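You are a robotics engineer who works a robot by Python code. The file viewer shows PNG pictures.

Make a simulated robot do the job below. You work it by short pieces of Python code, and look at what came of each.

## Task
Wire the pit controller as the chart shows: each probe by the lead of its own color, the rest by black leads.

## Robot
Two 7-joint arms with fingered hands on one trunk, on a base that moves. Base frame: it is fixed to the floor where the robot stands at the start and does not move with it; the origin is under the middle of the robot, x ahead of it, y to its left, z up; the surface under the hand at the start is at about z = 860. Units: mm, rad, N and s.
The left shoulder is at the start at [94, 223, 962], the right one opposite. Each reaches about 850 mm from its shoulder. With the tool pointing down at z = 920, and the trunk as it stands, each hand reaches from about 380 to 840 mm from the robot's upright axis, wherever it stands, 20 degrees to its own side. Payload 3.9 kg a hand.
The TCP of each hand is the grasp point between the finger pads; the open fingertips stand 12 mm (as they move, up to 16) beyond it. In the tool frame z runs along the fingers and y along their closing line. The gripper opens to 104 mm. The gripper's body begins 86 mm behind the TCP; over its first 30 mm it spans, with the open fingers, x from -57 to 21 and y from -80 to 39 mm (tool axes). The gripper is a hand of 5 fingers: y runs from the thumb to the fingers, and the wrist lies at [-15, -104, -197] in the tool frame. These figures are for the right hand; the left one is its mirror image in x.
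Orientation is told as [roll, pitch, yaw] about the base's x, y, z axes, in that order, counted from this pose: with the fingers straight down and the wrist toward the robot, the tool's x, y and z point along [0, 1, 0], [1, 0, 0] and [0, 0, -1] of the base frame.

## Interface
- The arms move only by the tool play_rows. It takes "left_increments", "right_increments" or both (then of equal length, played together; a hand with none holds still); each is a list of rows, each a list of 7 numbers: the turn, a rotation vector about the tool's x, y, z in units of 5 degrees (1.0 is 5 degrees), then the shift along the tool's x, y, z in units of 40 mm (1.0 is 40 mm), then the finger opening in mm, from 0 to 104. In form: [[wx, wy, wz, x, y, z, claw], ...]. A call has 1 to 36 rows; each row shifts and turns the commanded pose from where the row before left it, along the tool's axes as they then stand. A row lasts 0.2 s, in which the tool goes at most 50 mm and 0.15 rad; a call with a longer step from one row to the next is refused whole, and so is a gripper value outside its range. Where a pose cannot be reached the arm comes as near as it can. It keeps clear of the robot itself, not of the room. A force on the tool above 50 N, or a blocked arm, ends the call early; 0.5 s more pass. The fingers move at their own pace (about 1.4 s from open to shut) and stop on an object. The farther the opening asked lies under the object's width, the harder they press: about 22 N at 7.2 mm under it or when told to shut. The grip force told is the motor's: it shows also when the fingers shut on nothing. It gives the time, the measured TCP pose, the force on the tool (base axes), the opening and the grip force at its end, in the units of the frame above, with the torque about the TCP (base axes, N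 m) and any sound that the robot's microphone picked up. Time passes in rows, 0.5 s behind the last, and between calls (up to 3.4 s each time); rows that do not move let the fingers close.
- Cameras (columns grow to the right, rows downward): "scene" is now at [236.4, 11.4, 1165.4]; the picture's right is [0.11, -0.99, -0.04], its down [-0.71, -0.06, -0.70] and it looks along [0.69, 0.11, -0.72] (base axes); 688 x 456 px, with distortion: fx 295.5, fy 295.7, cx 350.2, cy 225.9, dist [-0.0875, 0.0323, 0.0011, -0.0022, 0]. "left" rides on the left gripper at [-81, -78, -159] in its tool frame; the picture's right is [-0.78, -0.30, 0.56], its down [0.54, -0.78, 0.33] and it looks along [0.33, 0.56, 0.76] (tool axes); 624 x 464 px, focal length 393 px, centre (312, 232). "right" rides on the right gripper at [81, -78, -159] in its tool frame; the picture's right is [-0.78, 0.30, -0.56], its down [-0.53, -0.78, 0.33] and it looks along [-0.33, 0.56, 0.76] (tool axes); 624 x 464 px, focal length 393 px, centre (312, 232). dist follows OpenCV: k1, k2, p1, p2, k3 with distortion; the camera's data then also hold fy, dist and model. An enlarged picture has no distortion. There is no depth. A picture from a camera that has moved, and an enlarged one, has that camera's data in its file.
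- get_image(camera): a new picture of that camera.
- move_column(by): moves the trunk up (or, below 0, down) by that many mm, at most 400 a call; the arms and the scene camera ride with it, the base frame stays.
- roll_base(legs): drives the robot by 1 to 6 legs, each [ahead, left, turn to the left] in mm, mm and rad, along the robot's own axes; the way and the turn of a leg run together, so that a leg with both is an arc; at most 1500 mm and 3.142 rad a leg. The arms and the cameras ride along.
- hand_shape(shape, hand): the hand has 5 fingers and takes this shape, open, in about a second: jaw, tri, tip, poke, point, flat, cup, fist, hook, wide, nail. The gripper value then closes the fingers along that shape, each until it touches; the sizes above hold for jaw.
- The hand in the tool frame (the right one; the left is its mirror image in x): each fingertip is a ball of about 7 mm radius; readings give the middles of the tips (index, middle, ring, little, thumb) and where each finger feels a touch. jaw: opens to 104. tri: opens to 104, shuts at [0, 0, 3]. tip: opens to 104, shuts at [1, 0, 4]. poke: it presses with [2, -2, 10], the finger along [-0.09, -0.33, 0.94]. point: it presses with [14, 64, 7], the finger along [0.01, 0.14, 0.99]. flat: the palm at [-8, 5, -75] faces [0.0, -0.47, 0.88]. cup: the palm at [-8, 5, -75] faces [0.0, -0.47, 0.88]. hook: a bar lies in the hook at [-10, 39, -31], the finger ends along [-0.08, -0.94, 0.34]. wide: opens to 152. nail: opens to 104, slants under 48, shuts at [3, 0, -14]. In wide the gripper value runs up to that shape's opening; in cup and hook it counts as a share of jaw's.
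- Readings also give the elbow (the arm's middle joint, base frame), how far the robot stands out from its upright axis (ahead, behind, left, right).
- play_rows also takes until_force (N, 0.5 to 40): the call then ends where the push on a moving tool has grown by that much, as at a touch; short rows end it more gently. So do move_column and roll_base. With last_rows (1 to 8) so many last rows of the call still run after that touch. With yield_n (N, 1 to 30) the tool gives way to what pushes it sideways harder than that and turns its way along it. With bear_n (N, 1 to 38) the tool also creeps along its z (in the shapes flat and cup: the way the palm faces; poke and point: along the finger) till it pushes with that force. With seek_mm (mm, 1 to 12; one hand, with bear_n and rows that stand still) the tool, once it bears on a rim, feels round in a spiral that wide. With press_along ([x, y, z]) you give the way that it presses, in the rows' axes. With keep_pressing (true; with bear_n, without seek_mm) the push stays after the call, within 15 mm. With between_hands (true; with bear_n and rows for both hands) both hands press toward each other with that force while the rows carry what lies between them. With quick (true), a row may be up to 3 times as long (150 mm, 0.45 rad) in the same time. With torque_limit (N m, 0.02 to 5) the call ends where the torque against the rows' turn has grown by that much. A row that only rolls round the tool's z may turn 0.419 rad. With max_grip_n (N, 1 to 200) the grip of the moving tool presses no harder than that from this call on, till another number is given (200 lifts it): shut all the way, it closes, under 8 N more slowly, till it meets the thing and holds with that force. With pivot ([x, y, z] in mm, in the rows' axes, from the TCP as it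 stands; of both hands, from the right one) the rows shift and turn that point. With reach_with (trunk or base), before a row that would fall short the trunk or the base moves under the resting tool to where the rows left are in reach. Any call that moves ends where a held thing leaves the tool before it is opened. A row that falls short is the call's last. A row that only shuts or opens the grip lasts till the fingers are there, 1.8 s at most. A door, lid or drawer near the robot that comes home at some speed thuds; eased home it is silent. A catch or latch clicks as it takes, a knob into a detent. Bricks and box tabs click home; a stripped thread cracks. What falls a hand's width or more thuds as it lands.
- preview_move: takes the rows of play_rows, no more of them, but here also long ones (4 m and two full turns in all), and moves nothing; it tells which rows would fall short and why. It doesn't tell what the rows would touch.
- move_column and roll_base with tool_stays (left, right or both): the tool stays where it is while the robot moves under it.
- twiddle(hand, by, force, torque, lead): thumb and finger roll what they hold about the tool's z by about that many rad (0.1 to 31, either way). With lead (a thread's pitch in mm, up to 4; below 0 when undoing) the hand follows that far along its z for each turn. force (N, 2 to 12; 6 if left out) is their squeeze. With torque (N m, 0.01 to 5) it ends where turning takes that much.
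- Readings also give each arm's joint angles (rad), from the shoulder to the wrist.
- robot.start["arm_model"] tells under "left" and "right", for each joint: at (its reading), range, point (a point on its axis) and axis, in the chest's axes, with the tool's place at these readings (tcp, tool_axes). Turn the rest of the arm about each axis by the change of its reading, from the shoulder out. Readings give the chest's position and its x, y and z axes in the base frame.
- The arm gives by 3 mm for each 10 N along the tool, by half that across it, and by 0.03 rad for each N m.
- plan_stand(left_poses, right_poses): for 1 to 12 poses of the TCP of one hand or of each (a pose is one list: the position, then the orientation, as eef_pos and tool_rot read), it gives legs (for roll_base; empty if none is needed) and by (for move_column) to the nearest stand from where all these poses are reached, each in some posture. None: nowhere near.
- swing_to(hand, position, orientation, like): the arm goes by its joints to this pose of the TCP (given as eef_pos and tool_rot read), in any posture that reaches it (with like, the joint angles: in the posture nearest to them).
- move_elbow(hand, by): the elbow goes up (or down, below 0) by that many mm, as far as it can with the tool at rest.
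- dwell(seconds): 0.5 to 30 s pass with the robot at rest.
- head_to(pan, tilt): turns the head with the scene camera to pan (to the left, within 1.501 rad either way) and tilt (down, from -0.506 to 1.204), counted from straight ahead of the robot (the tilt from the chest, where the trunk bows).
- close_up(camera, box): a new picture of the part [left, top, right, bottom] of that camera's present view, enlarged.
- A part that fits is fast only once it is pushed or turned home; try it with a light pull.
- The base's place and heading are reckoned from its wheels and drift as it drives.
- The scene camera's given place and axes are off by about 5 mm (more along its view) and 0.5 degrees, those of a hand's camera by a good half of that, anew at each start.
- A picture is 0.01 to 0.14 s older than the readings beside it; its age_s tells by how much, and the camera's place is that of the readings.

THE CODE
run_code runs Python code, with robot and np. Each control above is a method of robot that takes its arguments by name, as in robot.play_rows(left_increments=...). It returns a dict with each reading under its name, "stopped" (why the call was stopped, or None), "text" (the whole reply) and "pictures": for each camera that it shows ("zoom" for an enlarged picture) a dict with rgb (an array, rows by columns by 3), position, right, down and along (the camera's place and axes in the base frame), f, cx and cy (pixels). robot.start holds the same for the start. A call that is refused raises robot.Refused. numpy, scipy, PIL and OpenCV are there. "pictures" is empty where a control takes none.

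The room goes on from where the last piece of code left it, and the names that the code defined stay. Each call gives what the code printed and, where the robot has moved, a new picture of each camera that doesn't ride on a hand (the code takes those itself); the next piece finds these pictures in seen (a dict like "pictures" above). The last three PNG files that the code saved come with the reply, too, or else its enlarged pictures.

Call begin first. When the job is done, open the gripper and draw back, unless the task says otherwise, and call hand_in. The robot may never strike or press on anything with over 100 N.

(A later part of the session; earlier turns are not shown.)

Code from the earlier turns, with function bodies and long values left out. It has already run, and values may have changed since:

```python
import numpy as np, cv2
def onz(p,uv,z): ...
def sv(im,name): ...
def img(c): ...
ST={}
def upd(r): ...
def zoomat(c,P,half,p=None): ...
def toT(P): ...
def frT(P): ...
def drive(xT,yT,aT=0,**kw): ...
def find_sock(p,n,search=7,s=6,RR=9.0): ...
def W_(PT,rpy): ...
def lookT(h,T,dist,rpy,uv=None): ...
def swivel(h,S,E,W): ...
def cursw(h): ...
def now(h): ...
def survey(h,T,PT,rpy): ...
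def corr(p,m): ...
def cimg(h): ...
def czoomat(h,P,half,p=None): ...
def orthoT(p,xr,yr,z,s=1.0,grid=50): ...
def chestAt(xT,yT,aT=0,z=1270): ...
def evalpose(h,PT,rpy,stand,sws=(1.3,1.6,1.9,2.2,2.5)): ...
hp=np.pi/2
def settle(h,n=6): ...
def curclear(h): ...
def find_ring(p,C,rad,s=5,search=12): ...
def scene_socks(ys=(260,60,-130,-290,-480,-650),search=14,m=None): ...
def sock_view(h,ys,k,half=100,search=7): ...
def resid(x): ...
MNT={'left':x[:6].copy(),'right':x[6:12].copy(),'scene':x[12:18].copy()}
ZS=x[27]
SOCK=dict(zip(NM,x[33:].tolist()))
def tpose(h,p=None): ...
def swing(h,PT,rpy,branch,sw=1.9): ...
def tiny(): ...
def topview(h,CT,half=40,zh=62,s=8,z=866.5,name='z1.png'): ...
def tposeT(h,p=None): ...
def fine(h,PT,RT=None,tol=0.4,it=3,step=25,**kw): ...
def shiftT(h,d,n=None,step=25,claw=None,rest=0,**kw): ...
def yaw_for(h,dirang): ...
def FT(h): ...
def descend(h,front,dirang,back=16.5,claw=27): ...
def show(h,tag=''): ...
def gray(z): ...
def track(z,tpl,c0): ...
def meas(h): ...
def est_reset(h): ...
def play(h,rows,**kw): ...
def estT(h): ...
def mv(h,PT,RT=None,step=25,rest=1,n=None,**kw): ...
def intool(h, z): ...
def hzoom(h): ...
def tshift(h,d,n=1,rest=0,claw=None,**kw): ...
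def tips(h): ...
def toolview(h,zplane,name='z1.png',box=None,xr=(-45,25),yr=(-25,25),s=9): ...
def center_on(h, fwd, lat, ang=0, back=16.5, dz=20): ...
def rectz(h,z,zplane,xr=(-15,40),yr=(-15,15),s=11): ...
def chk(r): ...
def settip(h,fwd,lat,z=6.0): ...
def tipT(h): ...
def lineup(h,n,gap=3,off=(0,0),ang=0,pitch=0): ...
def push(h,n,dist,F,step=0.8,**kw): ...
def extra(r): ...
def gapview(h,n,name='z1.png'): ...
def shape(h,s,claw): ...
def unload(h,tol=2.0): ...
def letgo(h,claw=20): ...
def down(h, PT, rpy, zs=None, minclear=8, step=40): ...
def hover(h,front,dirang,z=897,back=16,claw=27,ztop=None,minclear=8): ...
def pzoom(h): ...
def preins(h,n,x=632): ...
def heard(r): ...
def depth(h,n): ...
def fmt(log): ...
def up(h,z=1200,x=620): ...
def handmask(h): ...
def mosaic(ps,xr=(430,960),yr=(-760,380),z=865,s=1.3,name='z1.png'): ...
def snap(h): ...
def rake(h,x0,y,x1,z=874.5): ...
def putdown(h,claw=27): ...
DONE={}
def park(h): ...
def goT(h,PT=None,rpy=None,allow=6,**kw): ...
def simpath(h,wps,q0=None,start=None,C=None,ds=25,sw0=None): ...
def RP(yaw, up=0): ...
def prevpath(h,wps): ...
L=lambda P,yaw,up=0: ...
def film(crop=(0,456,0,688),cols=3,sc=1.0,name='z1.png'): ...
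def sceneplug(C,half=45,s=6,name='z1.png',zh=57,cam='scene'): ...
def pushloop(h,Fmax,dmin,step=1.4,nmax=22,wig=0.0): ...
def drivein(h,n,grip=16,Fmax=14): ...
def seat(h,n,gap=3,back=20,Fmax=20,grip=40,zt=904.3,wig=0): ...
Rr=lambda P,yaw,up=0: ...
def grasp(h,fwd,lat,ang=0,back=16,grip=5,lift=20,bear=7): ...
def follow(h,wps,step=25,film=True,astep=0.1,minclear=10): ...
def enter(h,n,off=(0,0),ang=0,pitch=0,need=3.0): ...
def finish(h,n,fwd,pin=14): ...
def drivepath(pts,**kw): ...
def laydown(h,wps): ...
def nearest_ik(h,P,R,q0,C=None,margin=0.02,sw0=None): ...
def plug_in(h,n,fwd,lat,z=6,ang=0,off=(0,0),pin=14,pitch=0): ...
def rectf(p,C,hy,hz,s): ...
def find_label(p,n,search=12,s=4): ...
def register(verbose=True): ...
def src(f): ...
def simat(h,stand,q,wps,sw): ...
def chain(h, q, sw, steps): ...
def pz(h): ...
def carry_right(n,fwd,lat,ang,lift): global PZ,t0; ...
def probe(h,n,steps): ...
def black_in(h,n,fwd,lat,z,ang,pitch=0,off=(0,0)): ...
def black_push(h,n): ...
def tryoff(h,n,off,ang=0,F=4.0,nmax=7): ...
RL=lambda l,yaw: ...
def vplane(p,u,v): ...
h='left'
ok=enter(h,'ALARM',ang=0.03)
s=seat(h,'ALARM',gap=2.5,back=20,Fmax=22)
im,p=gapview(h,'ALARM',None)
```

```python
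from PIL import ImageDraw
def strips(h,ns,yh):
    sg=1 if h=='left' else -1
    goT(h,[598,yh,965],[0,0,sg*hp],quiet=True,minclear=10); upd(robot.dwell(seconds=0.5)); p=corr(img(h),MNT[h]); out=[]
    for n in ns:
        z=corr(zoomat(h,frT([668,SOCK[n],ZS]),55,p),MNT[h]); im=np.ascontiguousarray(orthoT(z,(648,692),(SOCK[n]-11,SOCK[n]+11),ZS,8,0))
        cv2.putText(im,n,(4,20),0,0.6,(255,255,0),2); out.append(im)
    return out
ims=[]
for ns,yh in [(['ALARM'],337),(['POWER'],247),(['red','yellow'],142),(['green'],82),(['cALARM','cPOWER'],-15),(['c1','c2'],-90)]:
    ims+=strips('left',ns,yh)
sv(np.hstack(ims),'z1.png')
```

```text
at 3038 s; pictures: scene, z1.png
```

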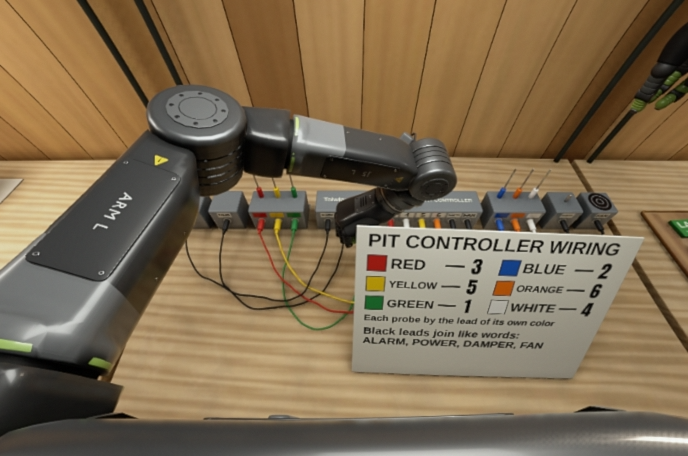

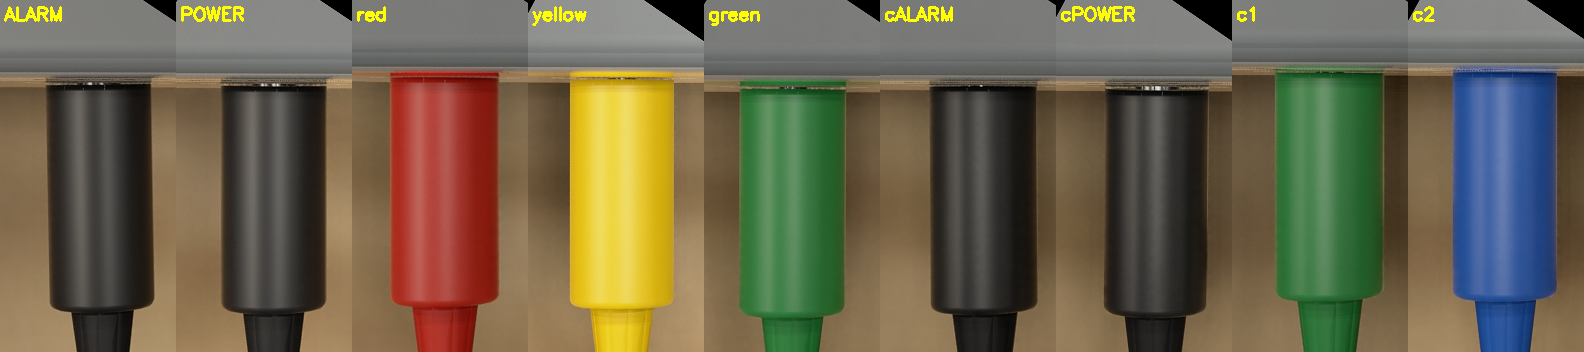

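```python
goT('left',[620,-60,1200],quiet=True,minclear=8); goT('left',[660,120,1230],[0,0,1.2],quiet=True)
drive(210,-280,0); register(); now('right')
h='right'; shape(h,'tri',26)
goT(h,[620,-690,1150],[0,0,-hp],quiet=True)
ims=[]
for ns,yh in [(['FAN'],-725),(['DAMPER'],-635),(['white','orange'],-530),(['blue'],-470),(['cFAN','cDAMPER'],-372),(['c6','c5'],-298)]:
    ims+=strips(h,ns,yh)
try: ims+=strips(h,['c4','c3'],-240)
except RuntimeError as e: print(e)
sv(cv2.resize(np.hstack(ims[::-1]),None,fx=0.85,fy=0.85,interpolation=cv2.INTER_AREA),'z1.png'); now(h)
```

```text
base T [ 209.53 -281.74    0.  ] 0.005 stop None []
reg n=22 shift [-0.44 -0.51 -1.43] rms 0.06 base [ 210. -282.    0.]
right T [ 657.5 -716.8 1239.8] rpy [-0.003, 0.0, -1.184] F [ 0.  -0.7  0.5] w 22.6 g 0.1 sw 1.67 q [ 2.34  1.08 -2.04  1.76 -1.84  1.85 -1.48] {}
right T [ 599.2 -240.3  962.7] rpy [-0.001, -0.003, -1.571] F [0.4 0.  0.3] w 24.5 g 0.1 sw 1.70 q [ 1.47 -0.17 -1.81  1.31 -1.66  1.97 -0.08] {'chart': (37.8, 'h11'), 'box': (74.0, 'h1')}
at 3060 s; pictures: scene, z1.png
```

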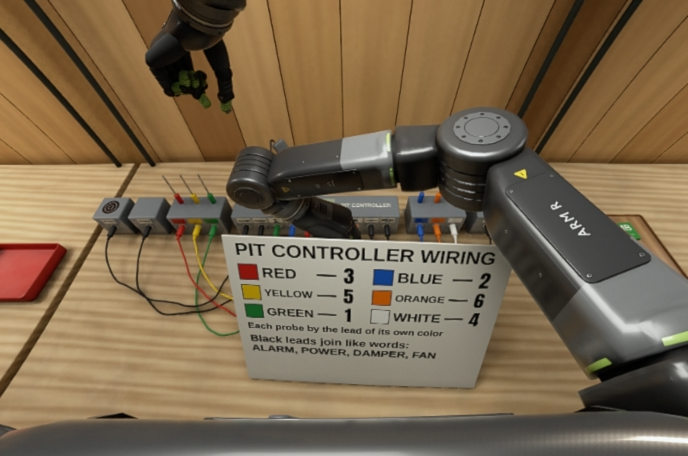

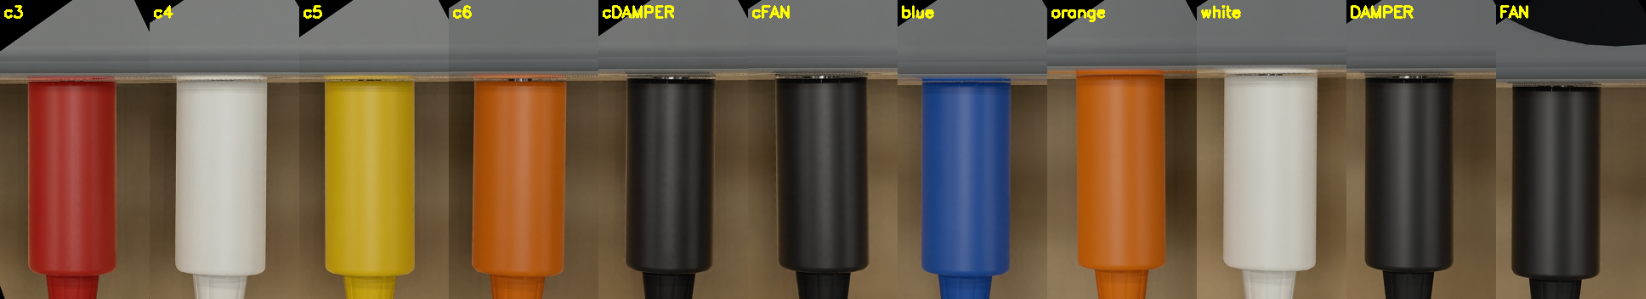

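```python
goT('right',[630,-300,1050],quiet=True,minclear=8); goT('right',[660,-450,1200],[0,0,-1.3],quiet=True); goT('right',[650,-640,1240],[0,0,-1.1],quiet=True)
goT('left',[650,60,1240],[0,0,1.2],quiet=True)
for hh in ('left','right'): shape(hh,'jaw',104); tshift(hh,[0,0,0],n=4)
drive(215,-200,0); register()
p=corr(img('scene'),MNT['scene']); zs=[]
for y,half in ((190,85),(-195,100),(-560,85)):
    zs.append(zoomat('scene',frT([690,y,915]),half,p)['rgb'][110:350])
sv(np.vstack(zs),'z1.png')
print('chart BL/BR', ST['left_gripper_width'], ST['right_gripper_width'])
```

```text
base T [ 215.72 -198.88    0.  ] -0.003 stop None []
reg n=20 shift [ 0.14 -0.36  1.05] rms 0.05 base [ 216. -199.    0.]
chart BL/BR 101.8 99.1
at 3075 s; pictures: scene, z1.png
```

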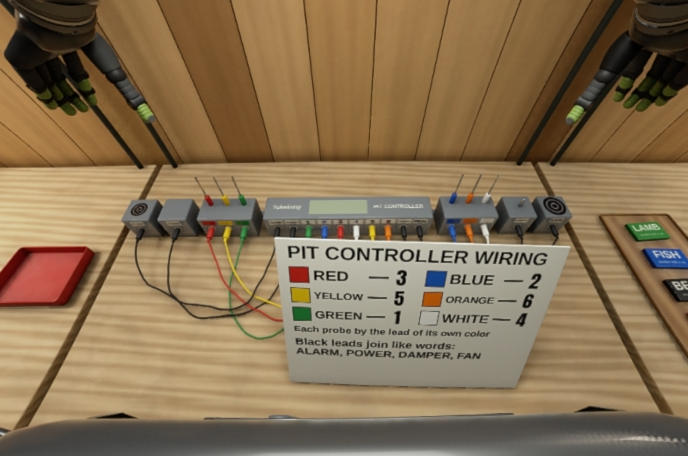

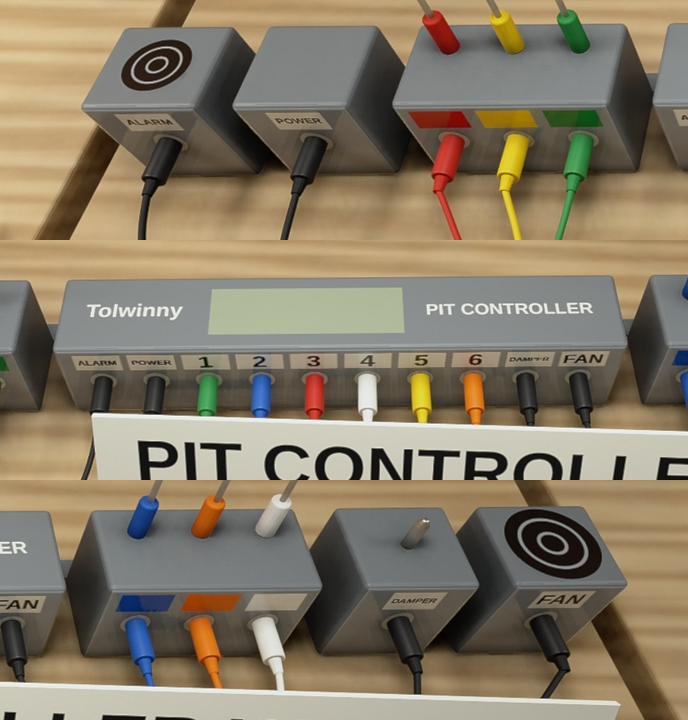

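```python
print('chart BL',toT(onz(p,(290,380.5),860)),'BR',toT(onz(p,(516.5,388),860)))
drive(-150,-200,0); upd(robot.head_to(pan=0,tilt=0.75)); upd(robot.dwell(seconds=2)); now('left'); now('right')
```

```text
chart BL [359.1 -82.7 860. ] BR [ 336.73 -509.39  860.  ]
base T [-145.61 -207.08    0.  ] 0.0 stop None []
left T [ 297.4  132.6 1239.3] rpy [-0.001, 0.0, 1.194] F [-0.3  1.2  0. ] w 101.8 g 0.1 sw 1.98 q [ 2.48  0.82 -2.23  1.84 -1.59  1.76 -1.18] {}
right T [ 290.5 -564.3 1241. ] rpy [0.004, 0.003, -1.11] F [ 0.3 -0.5  0.8] w 99.1 g 0.1 sw 1.88 q [ 2.48  0.93 -2.2   1.88 -1.67  1.75 -1.31] {}
at 3081 s; pictures: scene
```

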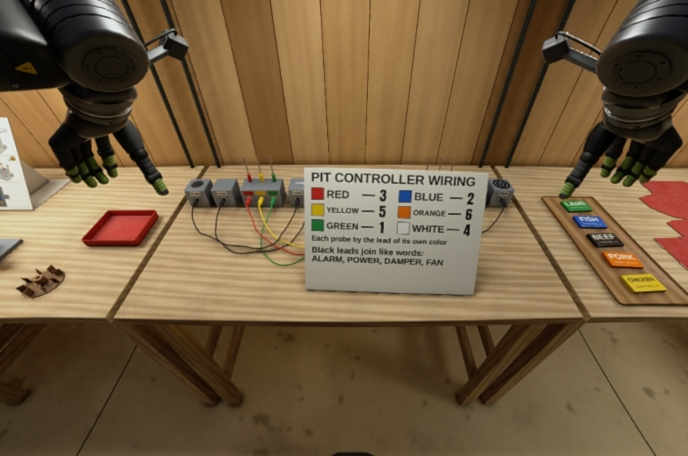

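Request:
hand_in()

```text
Handed in.
```

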